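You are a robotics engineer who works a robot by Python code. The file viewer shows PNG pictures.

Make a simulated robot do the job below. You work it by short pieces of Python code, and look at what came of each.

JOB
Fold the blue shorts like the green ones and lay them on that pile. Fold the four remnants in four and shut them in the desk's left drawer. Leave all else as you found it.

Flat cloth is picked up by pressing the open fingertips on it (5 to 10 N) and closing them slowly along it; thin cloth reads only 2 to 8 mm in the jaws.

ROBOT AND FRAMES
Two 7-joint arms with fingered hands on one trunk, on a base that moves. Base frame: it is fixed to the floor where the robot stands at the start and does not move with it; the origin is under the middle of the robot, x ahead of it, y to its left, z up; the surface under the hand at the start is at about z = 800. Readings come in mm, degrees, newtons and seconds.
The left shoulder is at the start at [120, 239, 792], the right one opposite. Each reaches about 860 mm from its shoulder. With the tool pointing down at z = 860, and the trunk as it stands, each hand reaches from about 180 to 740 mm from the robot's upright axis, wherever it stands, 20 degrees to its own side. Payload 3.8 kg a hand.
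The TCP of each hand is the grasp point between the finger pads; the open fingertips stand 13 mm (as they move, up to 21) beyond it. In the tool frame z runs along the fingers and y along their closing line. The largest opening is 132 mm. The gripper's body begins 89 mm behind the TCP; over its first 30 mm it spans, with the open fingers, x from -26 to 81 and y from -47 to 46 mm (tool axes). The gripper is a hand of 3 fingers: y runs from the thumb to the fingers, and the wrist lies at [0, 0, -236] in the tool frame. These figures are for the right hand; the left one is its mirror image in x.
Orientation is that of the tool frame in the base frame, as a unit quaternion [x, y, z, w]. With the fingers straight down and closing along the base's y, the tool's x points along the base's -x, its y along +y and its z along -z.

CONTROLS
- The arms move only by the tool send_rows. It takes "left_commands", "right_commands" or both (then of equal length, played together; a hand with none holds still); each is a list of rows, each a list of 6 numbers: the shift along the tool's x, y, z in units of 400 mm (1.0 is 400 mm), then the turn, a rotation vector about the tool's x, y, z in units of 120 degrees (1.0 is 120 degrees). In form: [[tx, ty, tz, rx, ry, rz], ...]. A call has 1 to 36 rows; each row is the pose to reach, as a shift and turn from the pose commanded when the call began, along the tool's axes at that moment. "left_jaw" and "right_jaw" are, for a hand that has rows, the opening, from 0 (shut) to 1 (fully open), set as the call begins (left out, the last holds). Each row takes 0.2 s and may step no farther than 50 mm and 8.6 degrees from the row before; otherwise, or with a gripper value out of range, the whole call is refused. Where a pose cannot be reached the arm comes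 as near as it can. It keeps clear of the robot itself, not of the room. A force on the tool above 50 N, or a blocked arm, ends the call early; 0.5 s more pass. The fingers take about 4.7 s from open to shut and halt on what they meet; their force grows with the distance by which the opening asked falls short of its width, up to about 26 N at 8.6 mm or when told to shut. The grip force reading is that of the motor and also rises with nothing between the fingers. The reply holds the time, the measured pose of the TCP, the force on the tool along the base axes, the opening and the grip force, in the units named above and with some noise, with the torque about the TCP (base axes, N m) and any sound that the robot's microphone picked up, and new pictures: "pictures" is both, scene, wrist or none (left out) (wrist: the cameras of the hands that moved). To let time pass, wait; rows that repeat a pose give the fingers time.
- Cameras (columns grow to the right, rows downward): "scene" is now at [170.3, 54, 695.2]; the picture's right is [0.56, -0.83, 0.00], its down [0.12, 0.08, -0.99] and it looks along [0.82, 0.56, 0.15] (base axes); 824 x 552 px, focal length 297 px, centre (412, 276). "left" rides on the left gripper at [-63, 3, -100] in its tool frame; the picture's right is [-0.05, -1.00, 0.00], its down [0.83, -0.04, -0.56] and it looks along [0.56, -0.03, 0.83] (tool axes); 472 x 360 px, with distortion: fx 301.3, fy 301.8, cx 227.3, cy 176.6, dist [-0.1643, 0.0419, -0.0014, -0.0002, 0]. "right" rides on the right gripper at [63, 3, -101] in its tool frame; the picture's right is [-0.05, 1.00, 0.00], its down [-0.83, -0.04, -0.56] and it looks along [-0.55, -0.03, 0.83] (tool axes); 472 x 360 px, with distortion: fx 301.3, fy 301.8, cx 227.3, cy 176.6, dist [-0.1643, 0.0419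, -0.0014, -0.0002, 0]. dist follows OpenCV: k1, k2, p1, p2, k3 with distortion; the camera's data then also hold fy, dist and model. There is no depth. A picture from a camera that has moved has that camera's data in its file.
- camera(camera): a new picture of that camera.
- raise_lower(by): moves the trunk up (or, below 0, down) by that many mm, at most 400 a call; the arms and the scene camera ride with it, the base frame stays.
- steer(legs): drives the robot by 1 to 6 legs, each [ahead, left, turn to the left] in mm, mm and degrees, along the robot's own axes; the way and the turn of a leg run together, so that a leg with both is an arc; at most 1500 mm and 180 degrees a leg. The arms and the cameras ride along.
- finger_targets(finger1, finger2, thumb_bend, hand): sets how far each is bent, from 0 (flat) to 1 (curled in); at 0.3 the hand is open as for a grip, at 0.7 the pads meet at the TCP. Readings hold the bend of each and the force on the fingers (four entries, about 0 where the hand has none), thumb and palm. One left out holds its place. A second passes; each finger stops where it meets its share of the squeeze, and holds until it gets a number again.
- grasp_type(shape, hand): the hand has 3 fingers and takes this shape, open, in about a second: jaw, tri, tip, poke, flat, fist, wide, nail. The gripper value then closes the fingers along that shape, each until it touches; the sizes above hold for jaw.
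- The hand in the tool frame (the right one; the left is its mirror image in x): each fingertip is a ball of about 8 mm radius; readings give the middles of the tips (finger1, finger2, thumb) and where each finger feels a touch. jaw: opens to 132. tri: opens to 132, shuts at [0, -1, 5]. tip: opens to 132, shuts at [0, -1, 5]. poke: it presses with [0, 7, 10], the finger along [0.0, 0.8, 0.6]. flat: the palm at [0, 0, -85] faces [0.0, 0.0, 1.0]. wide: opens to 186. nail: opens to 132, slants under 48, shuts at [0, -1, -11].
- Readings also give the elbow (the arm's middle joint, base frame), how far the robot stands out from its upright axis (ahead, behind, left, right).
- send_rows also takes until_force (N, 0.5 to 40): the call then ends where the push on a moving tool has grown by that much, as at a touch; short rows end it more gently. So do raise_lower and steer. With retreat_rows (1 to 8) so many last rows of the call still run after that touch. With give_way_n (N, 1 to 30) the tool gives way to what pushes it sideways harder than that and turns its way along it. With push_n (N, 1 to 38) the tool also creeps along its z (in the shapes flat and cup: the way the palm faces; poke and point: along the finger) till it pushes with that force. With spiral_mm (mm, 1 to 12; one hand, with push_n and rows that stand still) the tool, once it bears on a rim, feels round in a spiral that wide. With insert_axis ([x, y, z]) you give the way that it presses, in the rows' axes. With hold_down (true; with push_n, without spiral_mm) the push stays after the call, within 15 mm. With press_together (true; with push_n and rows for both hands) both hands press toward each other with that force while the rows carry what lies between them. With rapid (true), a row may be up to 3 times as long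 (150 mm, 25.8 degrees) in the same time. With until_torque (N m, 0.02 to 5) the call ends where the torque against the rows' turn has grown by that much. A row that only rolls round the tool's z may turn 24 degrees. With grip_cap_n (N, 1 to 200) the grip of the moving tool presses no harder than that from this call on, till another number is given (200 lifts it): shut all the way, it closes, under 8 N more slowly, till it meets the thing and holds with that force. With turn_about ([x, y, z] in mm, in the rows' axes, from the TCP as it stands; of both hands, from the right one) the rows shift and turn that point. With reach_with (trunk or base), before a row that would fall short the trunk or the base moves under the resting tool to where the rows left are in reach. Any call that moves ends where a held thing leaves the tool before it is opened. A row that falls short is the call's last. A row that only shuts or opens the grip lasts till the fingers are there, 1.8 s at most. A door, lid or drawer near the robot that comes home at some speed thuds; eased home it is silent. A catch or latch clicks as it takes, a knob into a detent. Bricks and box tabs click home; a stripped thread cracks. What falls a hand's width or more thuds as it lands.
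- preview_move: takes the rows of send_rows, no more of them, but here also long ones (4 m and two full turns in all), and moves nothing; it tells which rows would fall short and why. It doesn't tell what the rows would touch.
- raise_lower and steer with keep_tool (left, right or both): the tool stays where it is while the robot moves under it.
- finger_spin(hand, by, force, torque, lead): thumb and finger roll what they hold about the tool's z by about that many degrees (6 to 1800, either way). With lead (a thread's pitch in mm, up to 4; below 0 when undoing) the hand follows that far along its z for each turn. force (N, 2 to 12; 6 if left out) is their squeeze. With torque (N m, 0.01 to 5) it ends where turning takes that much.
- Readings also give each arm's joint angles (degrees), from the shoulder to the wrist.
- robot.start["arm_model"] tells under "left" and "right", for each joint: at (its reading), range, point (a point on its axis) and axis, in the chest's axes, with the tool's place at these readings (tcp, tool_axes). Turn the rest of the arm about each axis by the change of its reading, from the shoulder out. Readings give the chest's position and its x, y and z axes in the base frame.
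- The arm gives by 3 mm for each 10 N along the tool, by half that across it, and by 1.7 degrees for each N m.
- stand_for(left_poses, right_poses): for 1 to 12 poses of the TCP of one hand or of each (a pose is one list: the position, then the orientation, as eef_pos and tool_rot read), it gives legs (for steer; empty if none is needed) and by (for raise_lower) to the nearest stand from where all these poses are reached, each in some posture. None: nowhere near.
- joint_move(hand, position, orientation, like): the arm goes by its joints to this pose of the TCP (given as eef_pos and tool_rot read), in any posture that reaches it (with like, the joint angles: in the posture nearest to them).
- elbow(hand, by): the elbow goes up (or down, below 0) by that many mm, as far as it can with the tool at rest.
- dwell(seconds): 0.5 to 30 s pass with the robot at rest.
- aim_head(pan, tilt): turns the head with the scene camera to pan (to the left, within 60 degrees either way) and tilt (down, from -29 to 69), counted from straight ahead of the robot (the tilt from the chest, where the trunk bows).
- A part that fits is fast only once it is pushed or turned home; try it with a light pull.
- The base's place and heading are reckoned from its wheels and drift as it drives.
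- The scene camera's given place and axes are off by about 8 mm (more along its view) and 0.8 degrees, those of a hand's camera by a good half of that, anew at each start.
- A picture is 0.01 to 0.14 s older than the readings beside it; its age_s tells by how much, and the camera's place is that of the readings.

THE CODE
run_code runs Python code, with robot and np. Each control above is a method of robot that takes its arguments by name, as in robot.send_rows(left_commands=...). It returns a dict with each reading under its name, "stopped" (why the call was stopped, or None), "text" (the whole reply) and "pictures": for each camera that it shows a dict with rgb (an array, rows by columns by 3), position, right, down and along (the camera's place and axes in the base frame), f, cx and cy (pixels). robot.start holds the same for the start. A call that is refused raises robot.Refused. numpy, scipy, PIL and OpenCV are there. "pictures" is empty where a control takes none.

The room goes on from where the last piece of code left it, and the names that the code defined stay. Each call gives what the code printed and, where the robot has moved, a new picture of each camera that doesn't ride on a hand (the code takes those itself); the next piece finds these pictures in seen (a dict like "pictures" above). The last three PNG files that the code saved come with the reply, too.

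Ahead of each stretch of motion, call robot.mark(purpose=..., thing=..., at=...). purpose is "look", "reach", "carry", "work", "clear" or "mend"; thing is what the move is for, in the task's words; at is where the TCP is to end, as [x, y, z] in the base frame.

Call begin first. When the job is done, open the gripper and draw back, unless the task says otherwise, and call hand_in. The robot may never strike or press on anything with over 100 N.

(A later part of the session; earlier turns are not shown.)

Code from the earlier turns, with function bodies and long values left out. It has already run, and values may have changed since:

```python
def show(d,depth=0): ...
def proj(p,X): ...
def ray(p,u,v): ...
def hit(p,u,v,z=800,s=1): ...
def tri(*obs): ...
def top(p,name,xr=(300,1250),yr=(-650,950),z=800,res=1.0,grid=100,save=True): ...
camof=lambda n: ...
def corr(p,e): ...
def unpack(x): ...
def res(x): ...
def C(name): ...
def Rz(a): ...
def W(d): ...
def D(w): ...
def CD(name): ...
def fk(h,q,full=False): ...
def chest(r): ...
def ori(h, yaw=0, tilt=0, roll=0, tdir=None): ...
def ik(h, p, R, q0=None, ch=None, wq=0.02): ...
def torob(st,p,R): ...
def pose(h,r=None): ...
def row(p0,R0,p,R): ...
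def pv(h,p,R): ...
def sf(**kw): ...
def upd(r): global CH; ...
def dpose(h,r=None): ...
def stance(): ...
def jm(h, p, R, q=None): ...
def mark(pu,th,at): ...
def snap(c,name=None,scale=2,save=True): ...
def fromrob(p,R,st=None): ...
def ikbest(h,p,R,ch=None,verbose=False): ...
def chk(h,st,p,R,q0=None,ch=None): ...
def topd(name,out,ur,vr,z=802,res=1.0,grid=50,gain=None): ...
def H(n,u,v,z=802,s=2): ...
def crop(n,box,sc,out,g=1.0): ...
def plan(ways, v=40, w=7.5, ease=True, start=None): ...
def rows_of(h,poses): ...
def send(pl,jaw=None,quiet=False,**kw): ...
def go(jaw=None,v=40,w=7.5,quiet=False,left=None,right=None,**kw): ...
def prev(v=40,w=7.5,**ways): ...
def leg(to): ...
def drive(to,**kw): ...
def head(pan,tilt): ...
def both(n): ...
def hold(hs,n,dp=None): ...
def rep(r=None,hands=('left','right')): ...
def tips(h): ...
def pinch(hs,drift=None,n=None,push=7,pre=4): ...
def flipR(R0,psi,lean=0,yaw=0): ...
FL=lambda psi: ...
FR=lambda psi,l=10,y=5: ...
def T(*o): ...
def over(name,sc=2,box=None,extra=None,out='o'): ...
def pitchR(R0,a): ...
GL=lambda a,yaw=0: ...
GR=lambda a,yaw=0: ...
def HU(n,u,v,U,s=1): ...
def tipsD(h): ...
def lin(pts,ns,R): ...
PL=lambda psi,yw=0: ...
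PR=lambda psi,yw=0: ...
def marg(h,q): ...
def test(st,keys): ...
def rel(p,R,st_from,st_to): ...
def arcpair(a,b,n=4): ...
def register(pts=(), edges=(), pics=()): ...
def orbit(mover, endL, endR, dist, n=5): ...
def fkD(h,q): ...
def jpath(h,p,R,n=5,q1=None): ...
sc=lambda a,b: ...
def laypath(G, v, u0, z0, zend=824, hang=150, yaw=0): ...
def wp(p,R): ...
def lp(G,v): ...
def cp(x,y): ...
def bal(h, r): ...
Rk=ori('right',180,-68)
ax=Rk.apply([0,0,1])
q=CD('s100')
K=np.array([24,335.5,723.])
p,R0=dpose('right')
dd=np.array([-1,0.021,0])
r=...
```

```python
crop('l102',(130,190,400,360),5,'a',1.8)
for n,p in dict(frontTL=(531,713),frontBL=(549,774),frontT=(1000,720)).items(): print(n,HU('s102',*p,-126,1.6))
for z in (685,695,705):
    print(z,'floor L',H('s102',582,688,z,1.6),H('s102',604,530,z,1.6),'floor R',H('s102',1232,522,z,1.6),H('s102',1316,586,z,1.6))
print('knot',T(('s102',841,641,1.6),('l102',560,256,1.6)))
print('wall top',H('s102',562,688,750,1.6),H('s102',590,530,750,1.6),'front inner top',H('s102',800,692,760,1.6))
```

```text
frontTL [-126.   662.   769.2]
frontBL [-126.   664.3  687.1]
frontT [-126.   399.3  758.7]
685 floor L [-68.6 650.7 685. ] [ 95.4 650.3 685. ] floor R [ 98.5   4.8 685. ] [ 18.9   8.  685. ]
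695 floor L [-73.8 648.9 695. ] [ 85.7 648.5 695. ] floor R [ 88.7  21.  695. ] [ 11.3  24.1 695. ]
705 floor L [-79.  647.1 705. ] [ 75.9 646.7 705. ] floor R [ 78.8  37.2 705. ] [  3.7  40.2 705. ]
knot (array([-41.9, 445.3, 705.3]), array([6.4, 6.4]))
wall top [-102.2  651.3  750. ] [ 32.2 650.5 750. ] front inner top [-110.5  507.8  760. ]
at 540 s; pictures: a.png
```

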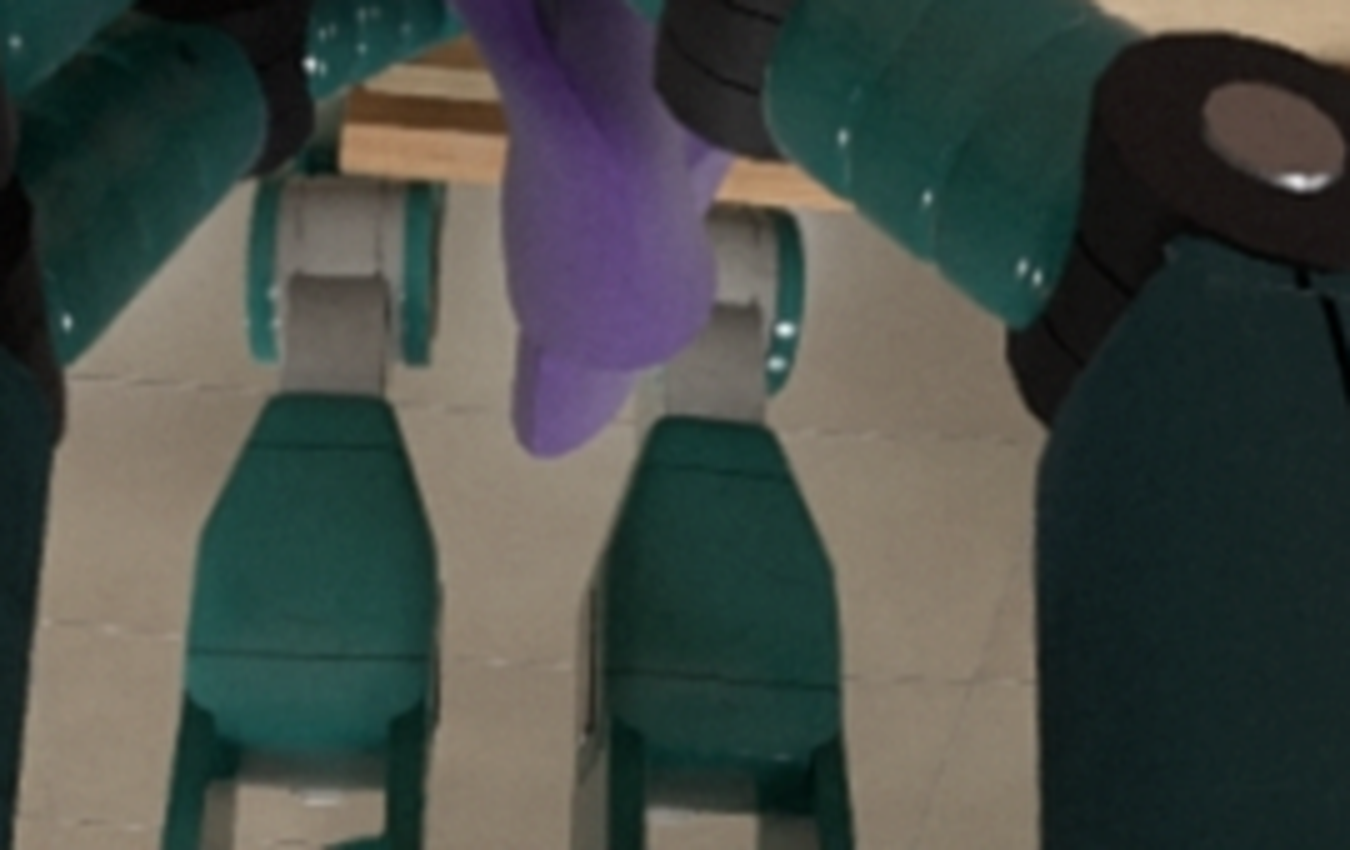

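```python
p1,R1=dpose('right'); dd=np.array([-1,0.014,0])
o=prev(right=[(p1+82*dd,R1)],v=16); print(o['text'][:60])
r=send({'right':lin([p1,p1+82*dd],[6],R1)},give_way_n=8)
snap('scene','s103',1.6,True)
p,R1=dpose('right')
for cand in ([(p+[-30,-4,14],R1),(p+[-32,-12,80],ori('right',180,-58)),(p+[40,-20,150],ori('right',180,-35)),((-30,310,900),ori('right',180,-8))],):
    o=prev(right=cand,v=35); print(o['text'][:300])
```

```text
7 rows: ['every row is in reach']
every row is in reach
right fingertips at the last pose, as 
t 541.8 stopped: None stance [-450.3  584.9   -0.2] chest z 1171.0
  right [-231.1  337.9  723.1] z [0.93, -0.01, -0.37] y [0.0, 1.0, -0.0] F [11.5, -6.7, -0.8] w 23.5 g 26.3 q [34, 51, -122, 121, -60, -107, 36] elb [-315.  119.  961.]
   ['stops so far: 1']
12 rows: ['right hand would fall short: row 4, 5, 6, 7, 8, 9, 10, 11, 12 (row 4: joint 4, 6 at its end (1 is at the shoulder); short by 21.0 mm and 4.0 degrees; another posture of the arm reaches the last pose; with reach_with the robot looks for a place from which the rows are in reach)']
right hand would fall short: row 4, 5, 6, 7, 8, 9, 10, 11, 12 (row 4: joint 4, 6 at its end (1 is at the shoulder); short by 21.0 mm and 4.0 degrees; another posture of the arm reaches the last pose; with reach_with the robot looks for a place from which the rows are in reach)
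right fingertips at th
at 542 s; pictures: scene, s103.png
```

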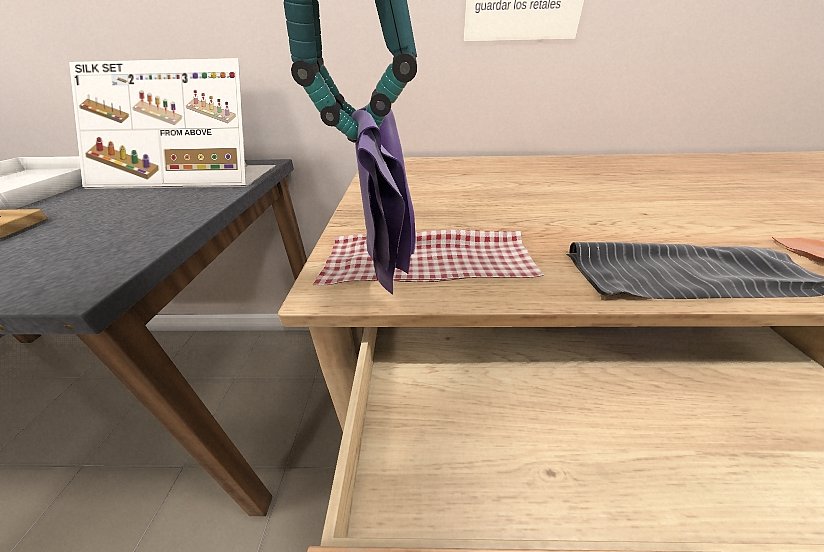

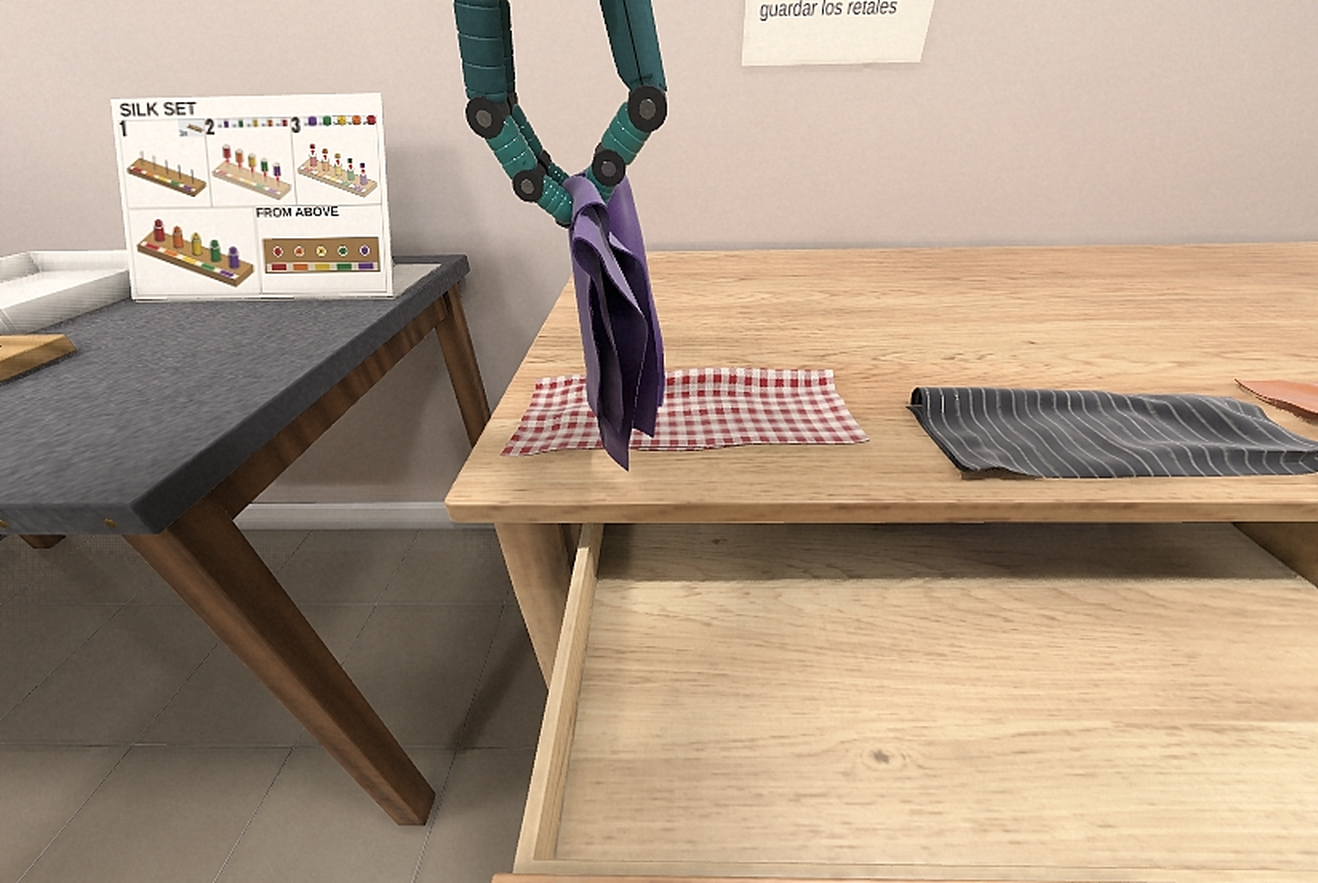

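```python
for z in (685,695,705): print(z,H('s102',841,641,z,1.6),H('s103',880,757,z,1.6))
print('front inner',H('s103',700,878,763,1.6),H('s103',700,860,750,1.6),H('s103',555,858,695,1.6),H('s103',600,545,695,1.6))
p,R1=dpose('right')
cands=[
 [(p+[-28,-4,4],R1),((-262,250,775),ori('right',180,-62)),((-215,170,830),ori('right',180,-48)),((-110,200,880),ori('right',180,-25)),((-10,330,900),ori('right',180,-5))],
 [(p+[-28,-4,4],R1),((-262,270,770),Rz(20)*ori('right',180,-62)),((-215,230,830),Rz(30)*ori('right',180,-50)),((-110,260,880),Rz(20)*ori('right',180,-25)),((-10,330,900),ori('right',180,-5))],
 [(p+[-28,-4,4],R1),((-258,320,780),Rz(25)*ori('right',180,-62)),((-200,320,830),Rz(40)*ori('right',180,-50)),((-90,330,875),Rz(25)*ori('right',180,-28)),((-10,340,900),ori('right',180,-5))],
]
for c in cands:
    o=prev(right=c,v=35); print(o['text'][:300].split('\n')[0])
```

```text
685 [-31.3 444.2 685. ] [-116.  444.  685.]
695 [-37.6 448.2 695. ] [-119.9  447.9  695. ]
705 [-43.8 452.1 705. ] [-123.7  451.9  705. ]
front inner [-194.   572.2  763. ] [-184.7  571.1  750. ] [-170.7  650.9  695. ] [ 65.6 650.2 695. ]
17 rows: ['every row is in reach']
every row is in reach
15 rows: ['every row is in reach']
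every row is in reach
16 rows: ['right hand would fall short: row 8, 9, 10, 11, 12, 13, 14, 15, 16 (row 8: joint 3, 4 at its end (1 is at the shoulder); short by 22.0 mm and 4.0 degrees; another posture of the arm reaches the last pose; with reach_with the robot looks for a place from which the rows are in reach)']
right hand would fall short: row 8, 9, 10, 11, 12, 13, 14, 15, 16 (row 8: joint 3, 4 at its end (1 is at the shoulder); short by 22.0 mm and 4.0 degrees; another posture of the arm reaches the last pose; with reach_with the robot looks for a place from which the rows are in reach)
at 542 s; pictures: scene
```

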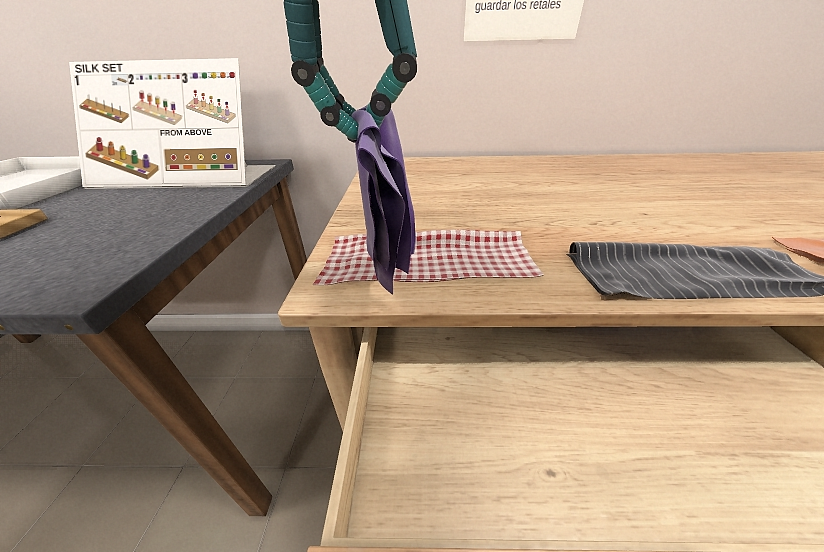

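```python
mark('clear','left drawer',[10,390,900])
c=[(p+[-34,-4,6],R1),((-266,270,775),Rz(20)*ori('right',180,-62)),((-215,230,835),Rz(30)*ori('right',180,-50)),((-110,270,882),Rz(20)*ori('right',180,-25)),((10,380,900),ori('right',180,-3))]
o=prev(right=c,v=35); print(o['text'][:100])
if 'every row' in o['text'][:60]:
    r=send(hold(['right'],6),jaw=dict(right=56),quiet=True)
    r=go(right=c,v=35)
    mark('carry','purple remnant',[-90,560,720])
    r=drive((-450,335,0))
    snap('scene','s104',1.6,True); both(104)
```

```text
16 rows: ['every row is in reach']
every row is in reach
right fingertips at the last pose, as now bent (base frame): [[430.0, 561.0, 8
t 552.5 stopped: None stance [-450.3  584.9   -0.2] chest z 1171.3
  right [  4.  380.3 899.5] z [0.05, 0.0, -1.0] y [0.0, 1.0, 0.0] F [-0.8, -0.2, -0.4] w 55.8 g 0.0 q [61, 53, -41, 109, -108, 103, 148] elb [-181.  145. 1071.]
   ['stops so far: 1']
t 555.5 stopped: None stance [-445.1  333.9    0.1] chest z 1171.2
  left [  52.3  381.7 1004.6] z [0.21, 0.01, -0.98] y [-0.02, 1.0, 0.0] F [0.3, 0.4, 0.0] w 0.0 g 26.1 q [87, 35, -52, 97, 72, -106, 163] elb [ -94.  647. 1145.]
  right [  7.9 132.  899.6] z [0.05, 0.0, -1.0] y [-0.0, 1.0, 0.0] F [-0.3, 0.1, -0.2] w 55.8 g 0.1 q [61, 53, -41, 109, -108, 103, 148] elb [-177. -104. 1071.]
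   ['stops so far: 1']
at 557 s; pictures: scene, s104.png, both.png
```

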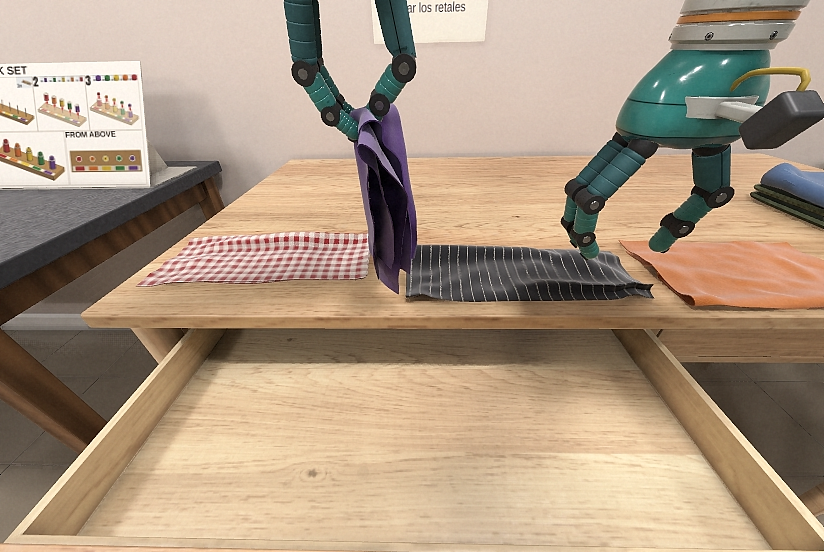

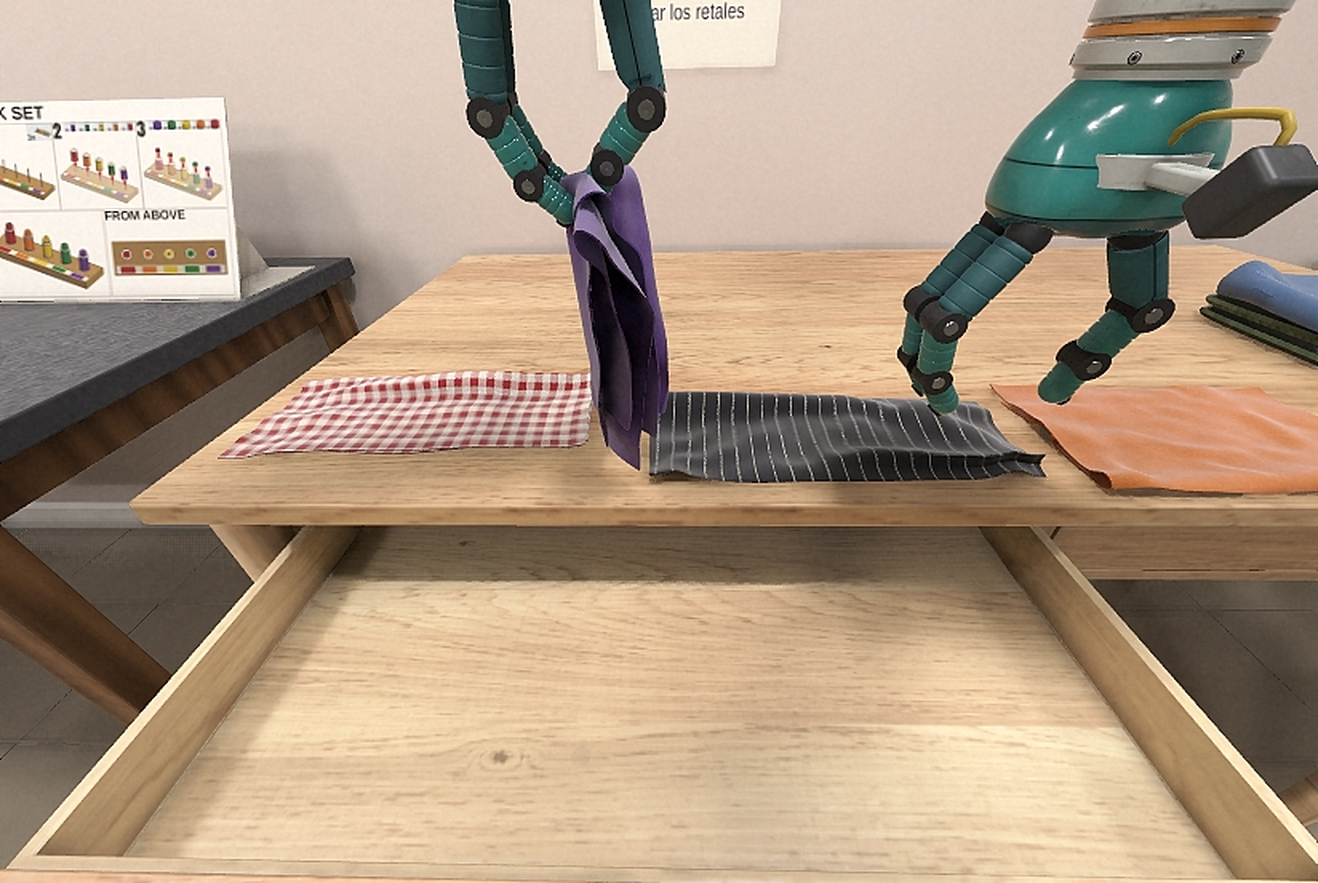

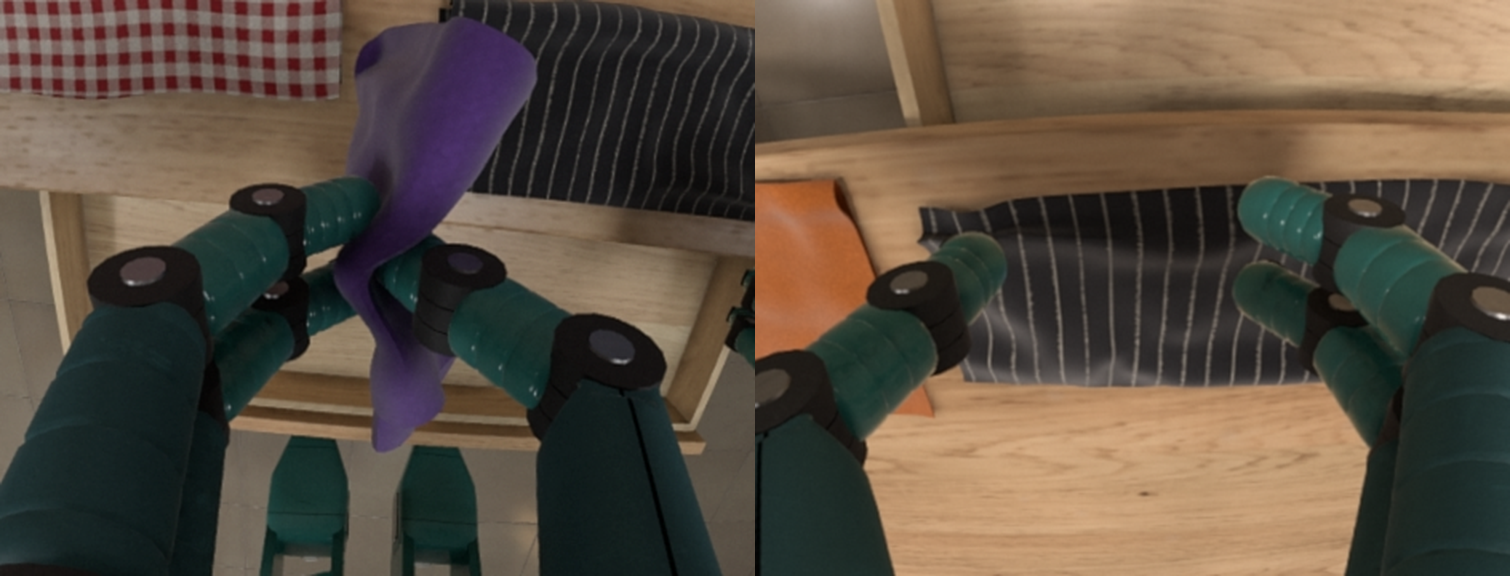

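```python
print('floor L',H('s104',125,855,695,1.6),H('s104',362,528,695,1.6),'floor R',H('s104',1237,876,695,1.6),H('s104',982,528,695,1.6))
print('wall top L',H('s104',37,853,750,1.6),H('s104',310,527,750,1.6),'R',H('s104',1033,527,750,1.6),'inner front top',H('s104',700,866,750,1.6),'slab',H('s104',133,503,801,1.6),H('s104',700,505,801,1.6),H('s104',1200,508,801,1.6))
def OL(roll,tilt=5): return ori('left',0,tilt,roll)
Lp=[((-60,380,1000),OL(0,12)),((-88,376,950),OL(0,8)),((-88,376,885),OL(0)),((-88,385,865),OL(-3)),((-88,415,830),OL(-10)),((-88,470,778),OL(-22)),((-88,520,738),OL(-32)),((-88,556,721),OL(-36))]
o=prev(left=Lp,v=24); print(o['text'][:400])
```

```text
floor L [-168.1  651.1  695. ] [ 93.3 649.5 695. ] floor R [-174.7   25.4  695. ] [ 87.9  21.5 695. ]
wall top L [-180.9  645.8  750. ] [ 40.4 646.5 750. ] R [ 35.1  28.  750. ] inner front top [-184.5  321.1  750. ] slab [ 16.5 747.3 801. ] [  9.8 310.8 801. ] [  3.  -48.9 801. ]
22 rows: ['left hand would fall short: row 13, 14, 15, 16, 17, 18, 19, 20, 21, 22 (row 13: joint 3, 7 at its end (1 is at the shoulder); short by 25.0 mm and 4.0 degrees; another posture of the arm reaches the last pose; with reach_with the robot looks for a place from which the rows are in reach)']
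left hand would fall short: row 13, 14, 15, 16, 17, 18, 19, 20, 21, 22 (row 13: joint 3, 7 at its end (1 is at the shoulder); short by 25.0 mm and 4.0 degrees; another posture of the arm reaches the last pose; with reach_with the robot looks for a place from which the rows are in reach)
left fingertips at the last pose, as now bent (base frame): [[389.0, 728.0, 714.0], [366.0, 730.0, 714.0], [376.
at 559 s; pictures: scene
```

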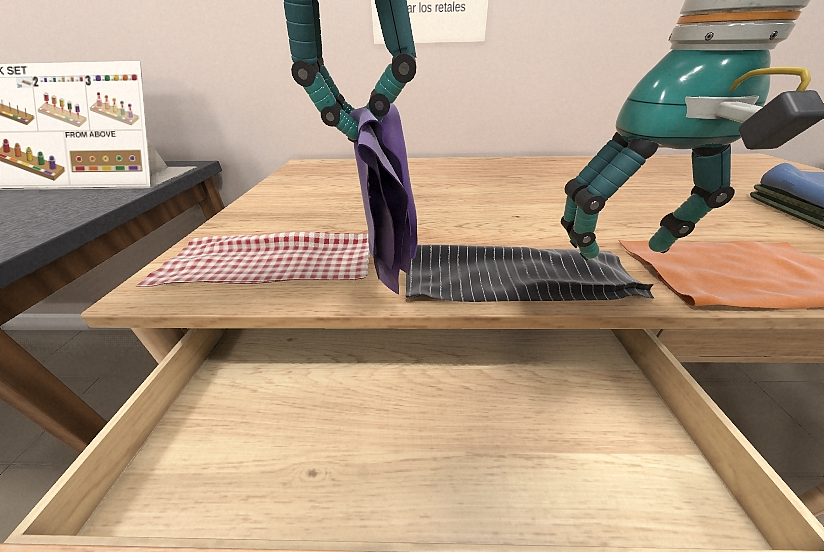

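```python
def OLn(roll,tilt=0): return ori('left',-180,tilt,roll)
Lp1=[((-20,470,1000),ori('left',-60,0)),((-80,570,975),ori('left',-130)),((-92,622,920),OLn(0)),((-92,628,888),OLn(0))]
Lp2=[((-92,622,866),OLn(-3)),((-92,597,830),OLn(-10)),((-92,545,778),OLn(-22)),((-92,497,738),OLn(-32)),((-92,468,721),OLn(-36))]
print(OLn(-36).apply([0,0,1]),OLn(-36).apply([0,1,0]))
o=prev(left=Lp1,v=40); print(o['text'][:400].split('\n')[0])
o=prev(left=Lp1+Lp2,v=45,w=8.4); print(o['text'][:400].split('\n')[0])
```

```text
[-0.   0.6 -0.8] [ 0.  -0.8 -0.6]
27 rows: ['left hand would fall short: row 26, 27 (row 26: joint 6, 7 at its end (1 is at the shoulder); short by 10.0 mm and 153.0 degrees; another posture of the arm reaches the last pose; with reach_with the robot looks for a place from which the rows are in reach)']
left hand would fall short: row 26, 27 (row 26: joint 6, 7 at its end (1 is at the shoulder); short by 10.0 mm and 153.0 degrees; another posture of the arm reaches the last pose; with reach_with the robot looks for a place from which the rows are in reach)
29 rows: ['left hand would fall short: row 23, 24, 25, 26, 27, 28, 29 (row 23: joint 6, 7 at its end (1 is at the shoulder); short by 14.0 mm and 151.0 degrees; another posture of the arm reaches the last pose; with reach_with the robot looks for a place from which the rows are in reach)']
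left hand would fall short: row 23, 24, 25, 26, 27, 28, 29 (row 23: joint 6, 7 at its end (1 is at the shoulder); short by 14.0 mm and 151.0 degrees; another posture of the arm reaches the last pose; with reach_with the robot looks for a place from which the rows are in reach)
at 562 s; pictures: scene
```

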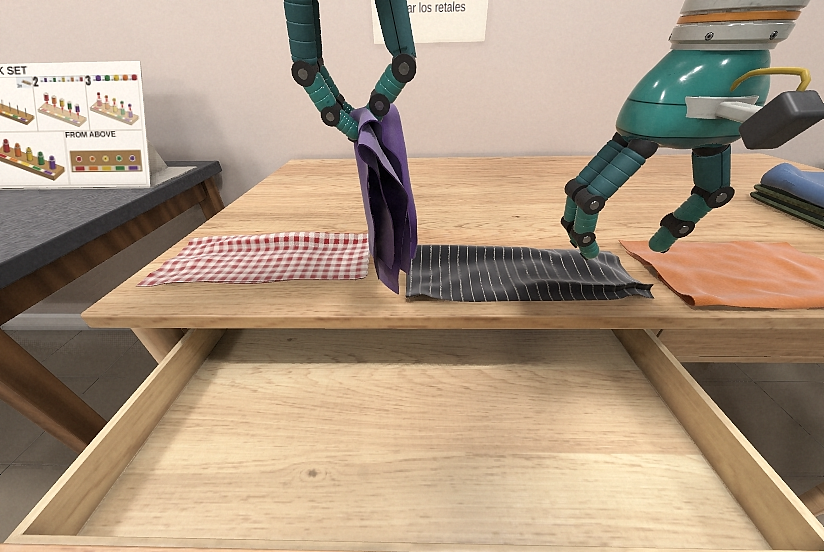

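```python
q=np.array(robot.camera(camera='scene').get('left_joint angles',[87,35,-52,97,72,-106,163]))
for p_,R_ in Lp1+Lp2: q=chk('left',stance(),p_,R_,q)
o=prev(left=Lp1[:2]+[((-90,612,935),ori('left',-170))],v=40); print(o['text'][:200].split('\n')[0])
```

```text
left rob [ 425.4  135.4 1000. ] err 0.0 [  86.   54.  -56.  110.   92. -101.  103.] elbow [ 314.  407. 1178.] wrist [ 425.  136. 1236.]
left rob [365.5 235.5 975. ] err 0.0 [  67.   71.  -42.  127.   92. -101.   29.] elbow [ 232.  497. 1154.] wrist [ 366.  236. 1211.]
left rob [353.6 287.5 920. ] err 0.0 [  46.   73.  -29.  128.   83. -101.  -31.] elbow [ 177.  523. 1104.] wrist [ 354.  288. 1156.]
left rob [353.6 293.5 888. ] err 0.0 [  40.   69.  -27.  127.   77. -101.  -34.] elbow [ 166.  521. 1076.] wrist [ 354.  294. 1124.]
left rob [353.6 287.5 866. ] err 0.0 [  42.   67.  -33.  126.   72. -101.  -32.] elbow [ 176.  513. 1068.] wrist [ 354.  275. 1102.]
left rob [353.6 262.5 830. ] err 0.0 [  51.   63.  -51.  125.   65. -101.  -23.] elbow [ 216.  487. 1066.] wrist [ 354.  222. 1063.]
left rob [353.5 210.5 778. ] err 0.0 [  68.   48.  -79.  115.   62. -101.   -7.] elbow [ 292.  406. 1067.] wrist [353. 122. 997.]
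left rob [353.4 162.5 738. ] err 0.0 [  76.   31.  -93.  100.   65. -101.    0.] elbow [ 329.  310. 1058.] wrist [353.  37. 938.]
left rob [353.3 133.5 721. ] err 0.0 [  78.   22.  -97.   90.   67. -101.    1.] elbow [ 333.  260. 1049.] wrist [353.  -5. 912.]
24 rows: ['every row is in reach']
every row is in reach
at 565 s; pictures: scene
```

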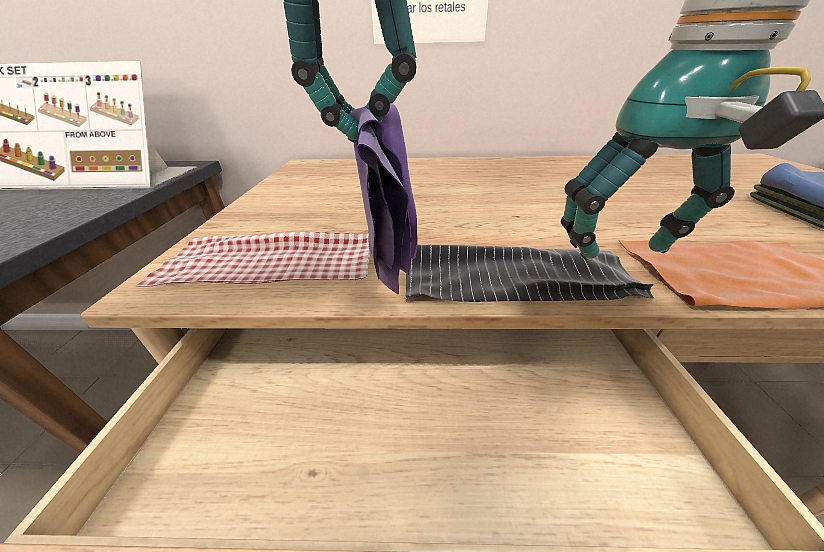

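```python
mark('carry','purple remnant',[-92,468,721])
r=go(left=[((0,440,1004),ori('left',-40,4)),((-55,520,990),ori('left',-95))],v=40,w=8)
snap('scene','s105',1.6,True); print(tips('left'))
```

```text
t 568.6 stopped: None stance [-445.2  333.5    0.1] chest z 1170.6
  left [-54.7 519.5 990.3] z [-0.0, -0.0, -1.0] y [1.0, -0.08, -0.0] F [0.3, 0.3, -0.2] w 0.0 g 26.0 q [78, 63, -50, 120, 93, -102, 68] elb [-168.  790. 1166.]
   ['stops so far: 1']
('gap 13.3', [0.71, 0.71, 0.7])
at 569 s; pictures: scene, s105.png
```

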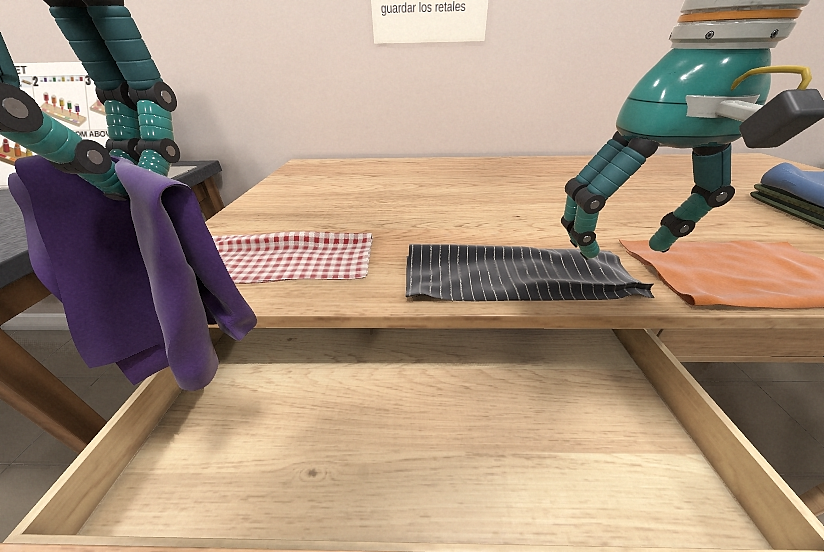

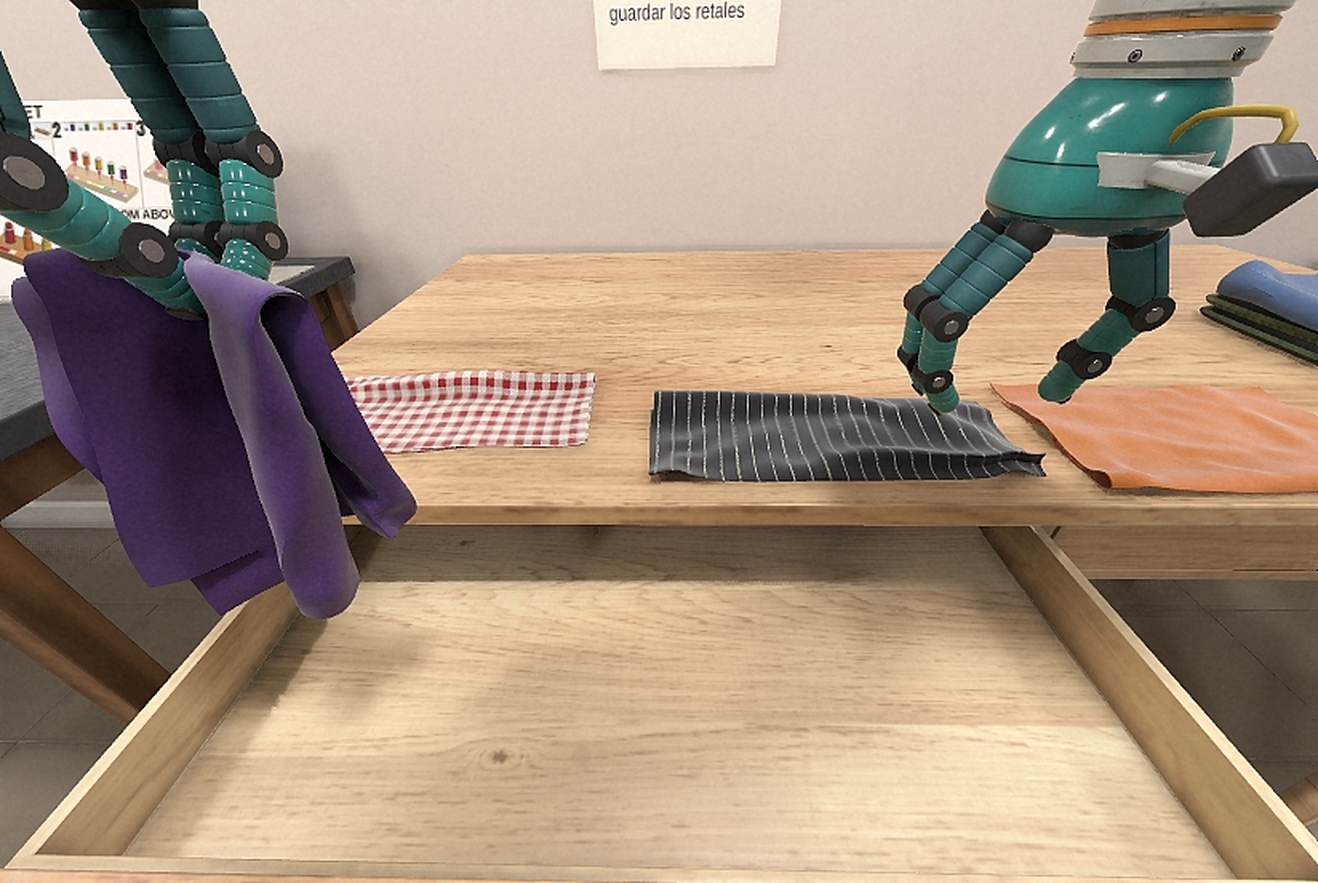

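```python
L=[((-82,570,970),ori('left',-140)),((-92,598,925),OLn(0)),((-92,602,885),OLn(0))]
o=prev(left=L,v=36); print(o['text'][:100].split('\n')[0])
r=go(left=L,v=36,w=8)
snap('scene','s106',1.6,True); snap('left','l106',save=False); crop('l106',(0,0,472,360),2.2,'b',1.6)
Lp2=[((-92,598,864),OLn(-3)),((-92,575,830),OLn(-10)),((-92,524,778),OLn(-22)),((-92,478,738),OLn(-32)),((-92,448,721),OLn(-36))]
o=prev(left=Lp2,v=20); print(o['text'][:300].split('\n')[0])
```

```text
14 rows: ['every row is in reach']
every row is in reach
t 573.5 stopped: None stance [-445.2  333.5    0.1] chest z 1171.3
  left [-91.6 601.9 885.1] z [0.0, 0.0, -1.0] y [-0.0, -1.0, -0.0] F [0.3, 0.4, -0.4] w 0.0 g 25.8 q [58, 77, -51, 128, 81, -87, -27] elb [-252.  853. 1141.]
   ['stops so far: 1']
13 rows: ['every row is in reach']
every row is in reach
at 575 s; pictures: scene, s106.png, b.png
```

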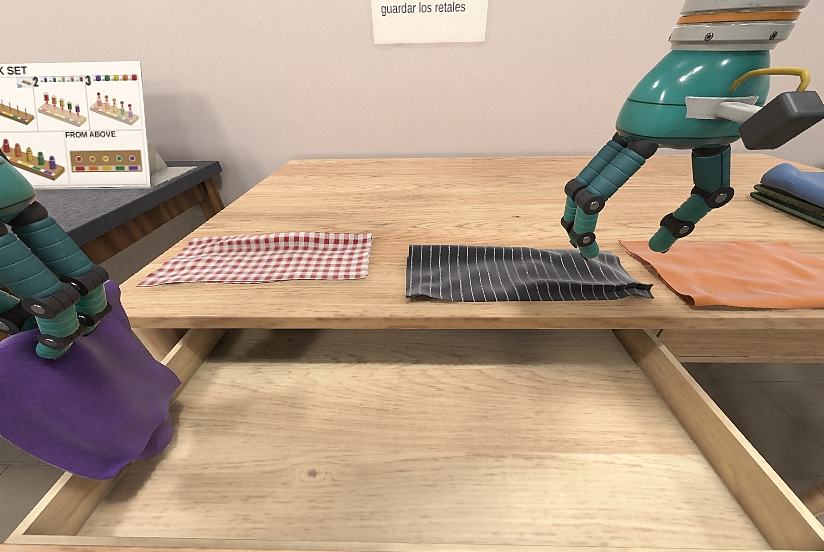

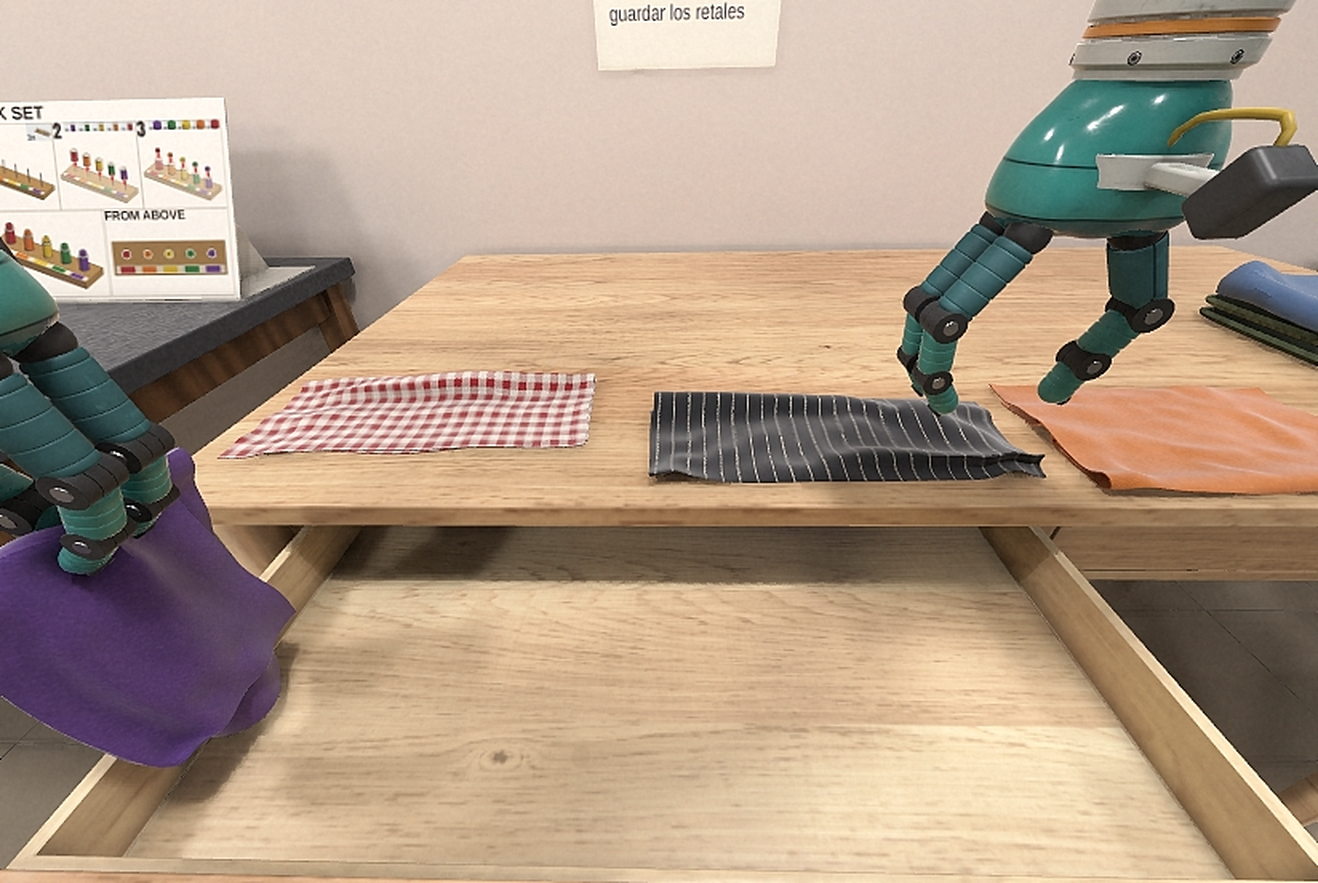

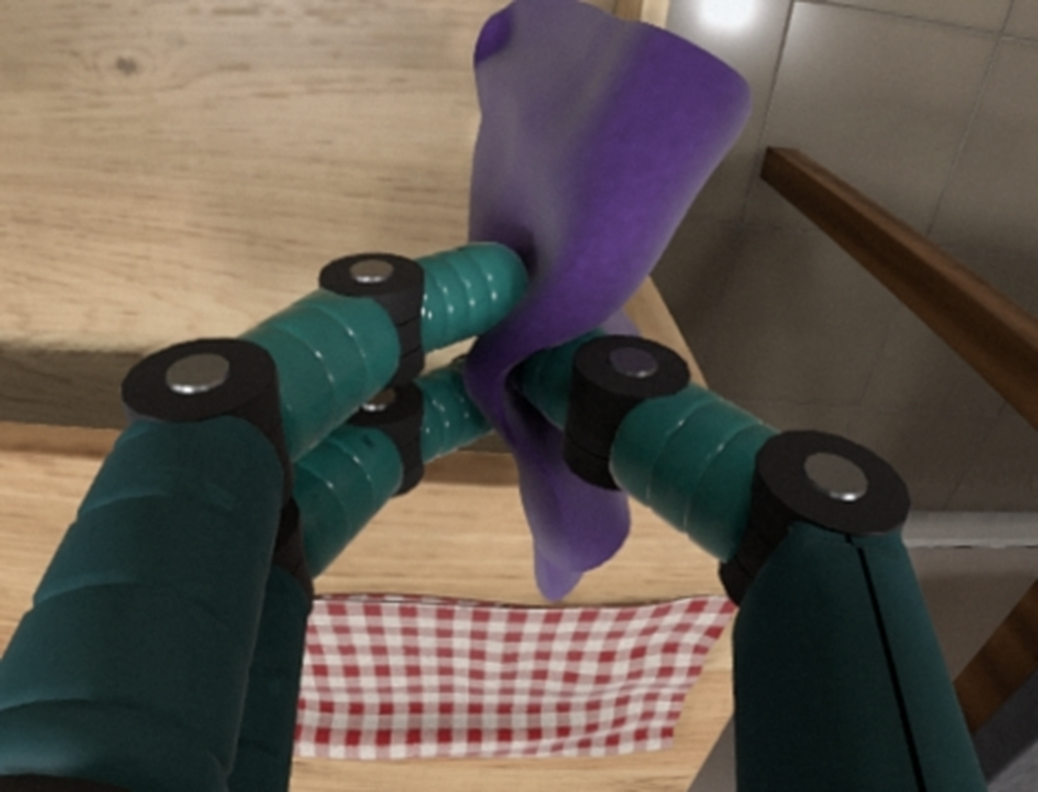

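```python
def HV(n,px,py,V,s):
    a=H(n,px,py,700,s); b=H(n,px,py,900,s); t=(V-a[1])/(b[1]-a[1]); return a+t*(b-a)
for pp in [(0,692),(100,752),(180,767),(280,690),(294,610),(182,450)]: print(pp,HV('s106',*pp,598,1.6))
```

```text
(0, 692) [-158.8  598.   860.6]
(100, 752) [-158.   598.   805.1]
(180, 767) [-146.9  598.   758.8]
(280, 690) [-89.  598.  726.4]
(294, 610) [-50.1 598.  759.6]
(182, 450) [-46.7 598.  896.4]
at 575 s; pictures: none, as the robot has not moved
```

```python
Lp2=[((-86,598,864),OLn(-3)),((-84,575,830),OLn(-10)),((-84,524,778),OLn(-22)),((-84,478,738),OLn(-32)),((-84,448,721),OLn(-36))]
r=go(left=Lp2,v=20)
snap('scene','s107',1.6,True); snap('left','l107',save=False); crop('l107',(0,0,472,360),2.2,'b',1.6)
```

```text
t 580.5 stopped: None stance [-445.2  333.5    0.1] chest z 1171.1
  left [-84.3 448.2 720.5] z [0.0, 0.59, -0.81] y [-0.0, -0.81, -0.59] F [0.2, 0.7, 0.3] w 0.0 g 25.7 q [78, 19, -96, 86, 68, -101, 0] elb [-112.  575. 1047.]
   ['stops so far: 1']
at 580 s; pictures: scene, s107.png, b.png
```

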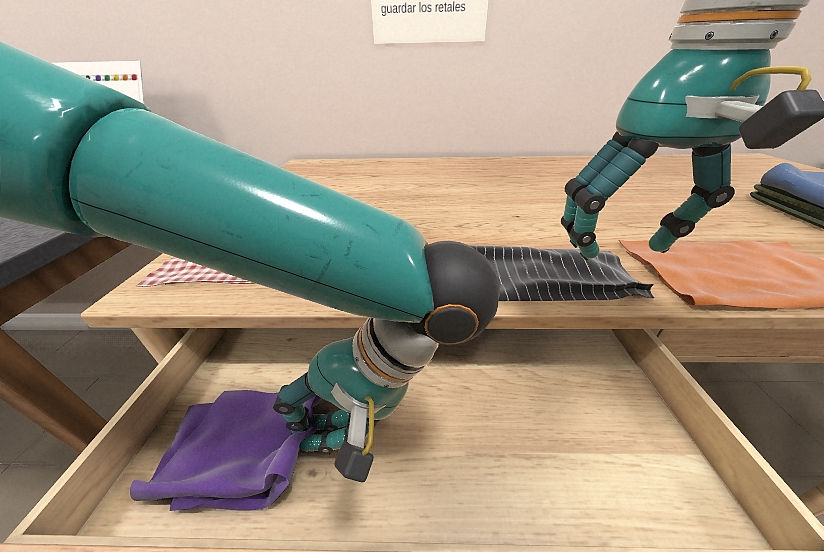

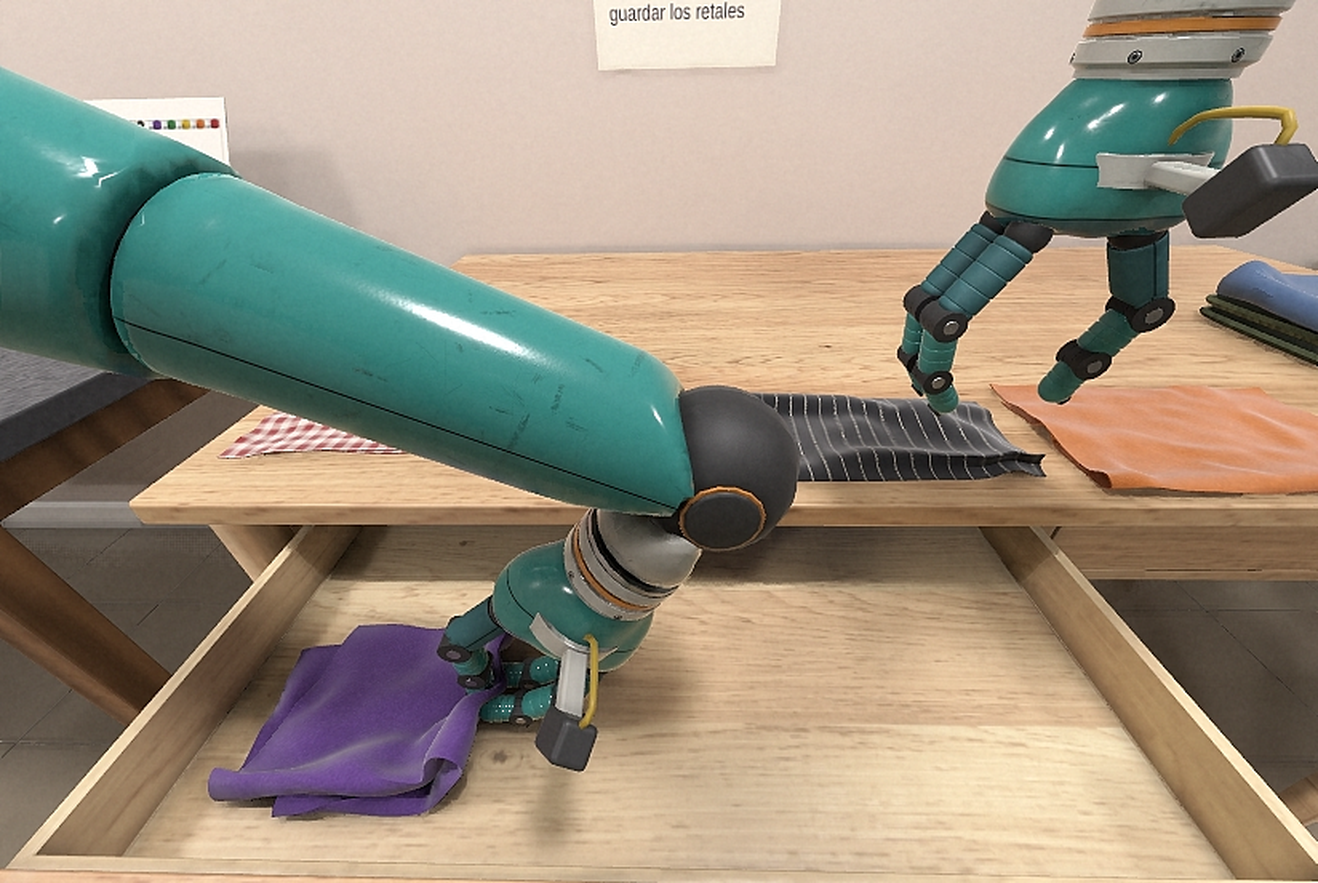

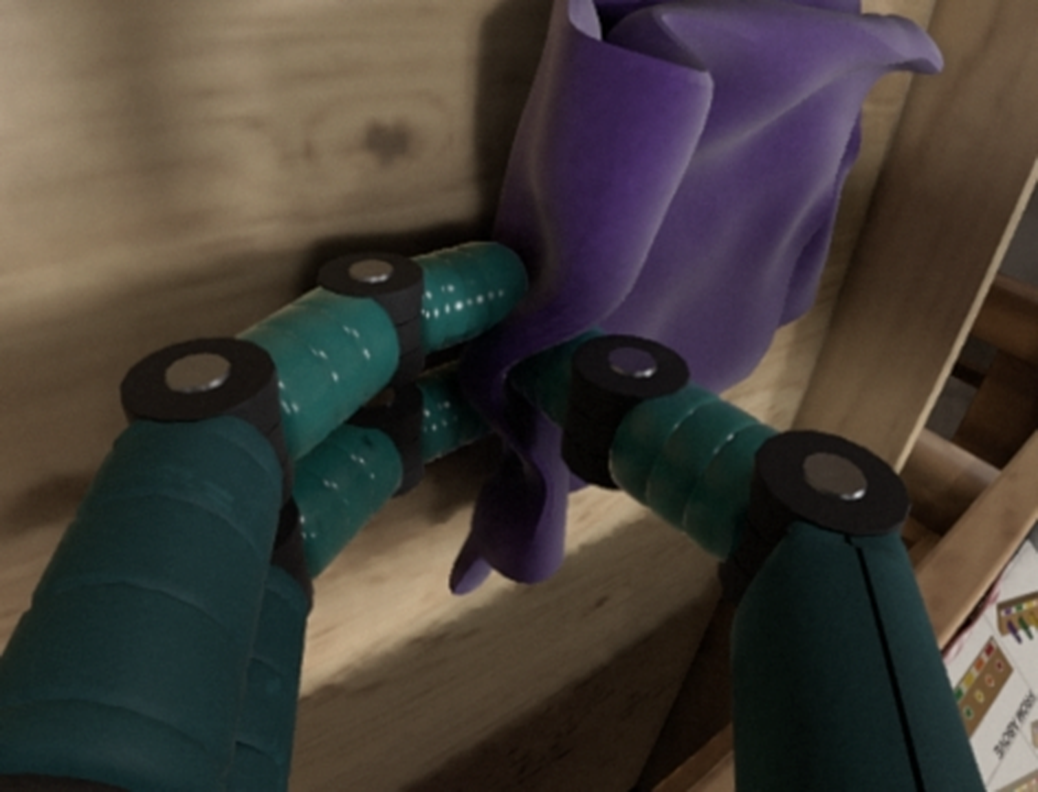

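```python
r=go(left=[((-84,440,721),OLn(-48))],v=15,w=6,quiet=True)
mark('clear','purple remnant',[-70,430,860])
r=send({'left':lin([(-84,440,721),(-84,437,728)],[5],OLn(-48))},jaw=dict(left=26),quiet=True); print(r['stopped'],r['left_force'])
L=[((-84,412,734),OLn(-48)),((-84,400,775),OLn(-36)),((-70,430,850),OLn(-12))]
r=go(left=L,v=28)
snap('scene','s108',1.6,True); snap('left','l108',save=False); crop('l108',(0,0,472,360),2.2,'b',1.6); crop('s108',(100,360,360,540),5,'a')
```

```text
None [0.0, 0.3, -0.1]
t 584.9 stopped: None stance [-445.2  333.5    0.1] chest z 1171.2
  left [-69.7 429.5 850.2] z [-0.0, 0.21, -0.98] y [-0.01, -0.98, -0.21] F [0.1, 0.4, 0.0] w 25.2 g 0.1 q [92, 41, -88, 111, 82, -86, 0] elb [ -99.  667. 1166.]
   ['stops so far: 1']
at 585 s; pictures: scene, s108.png, b.png, a.png
```

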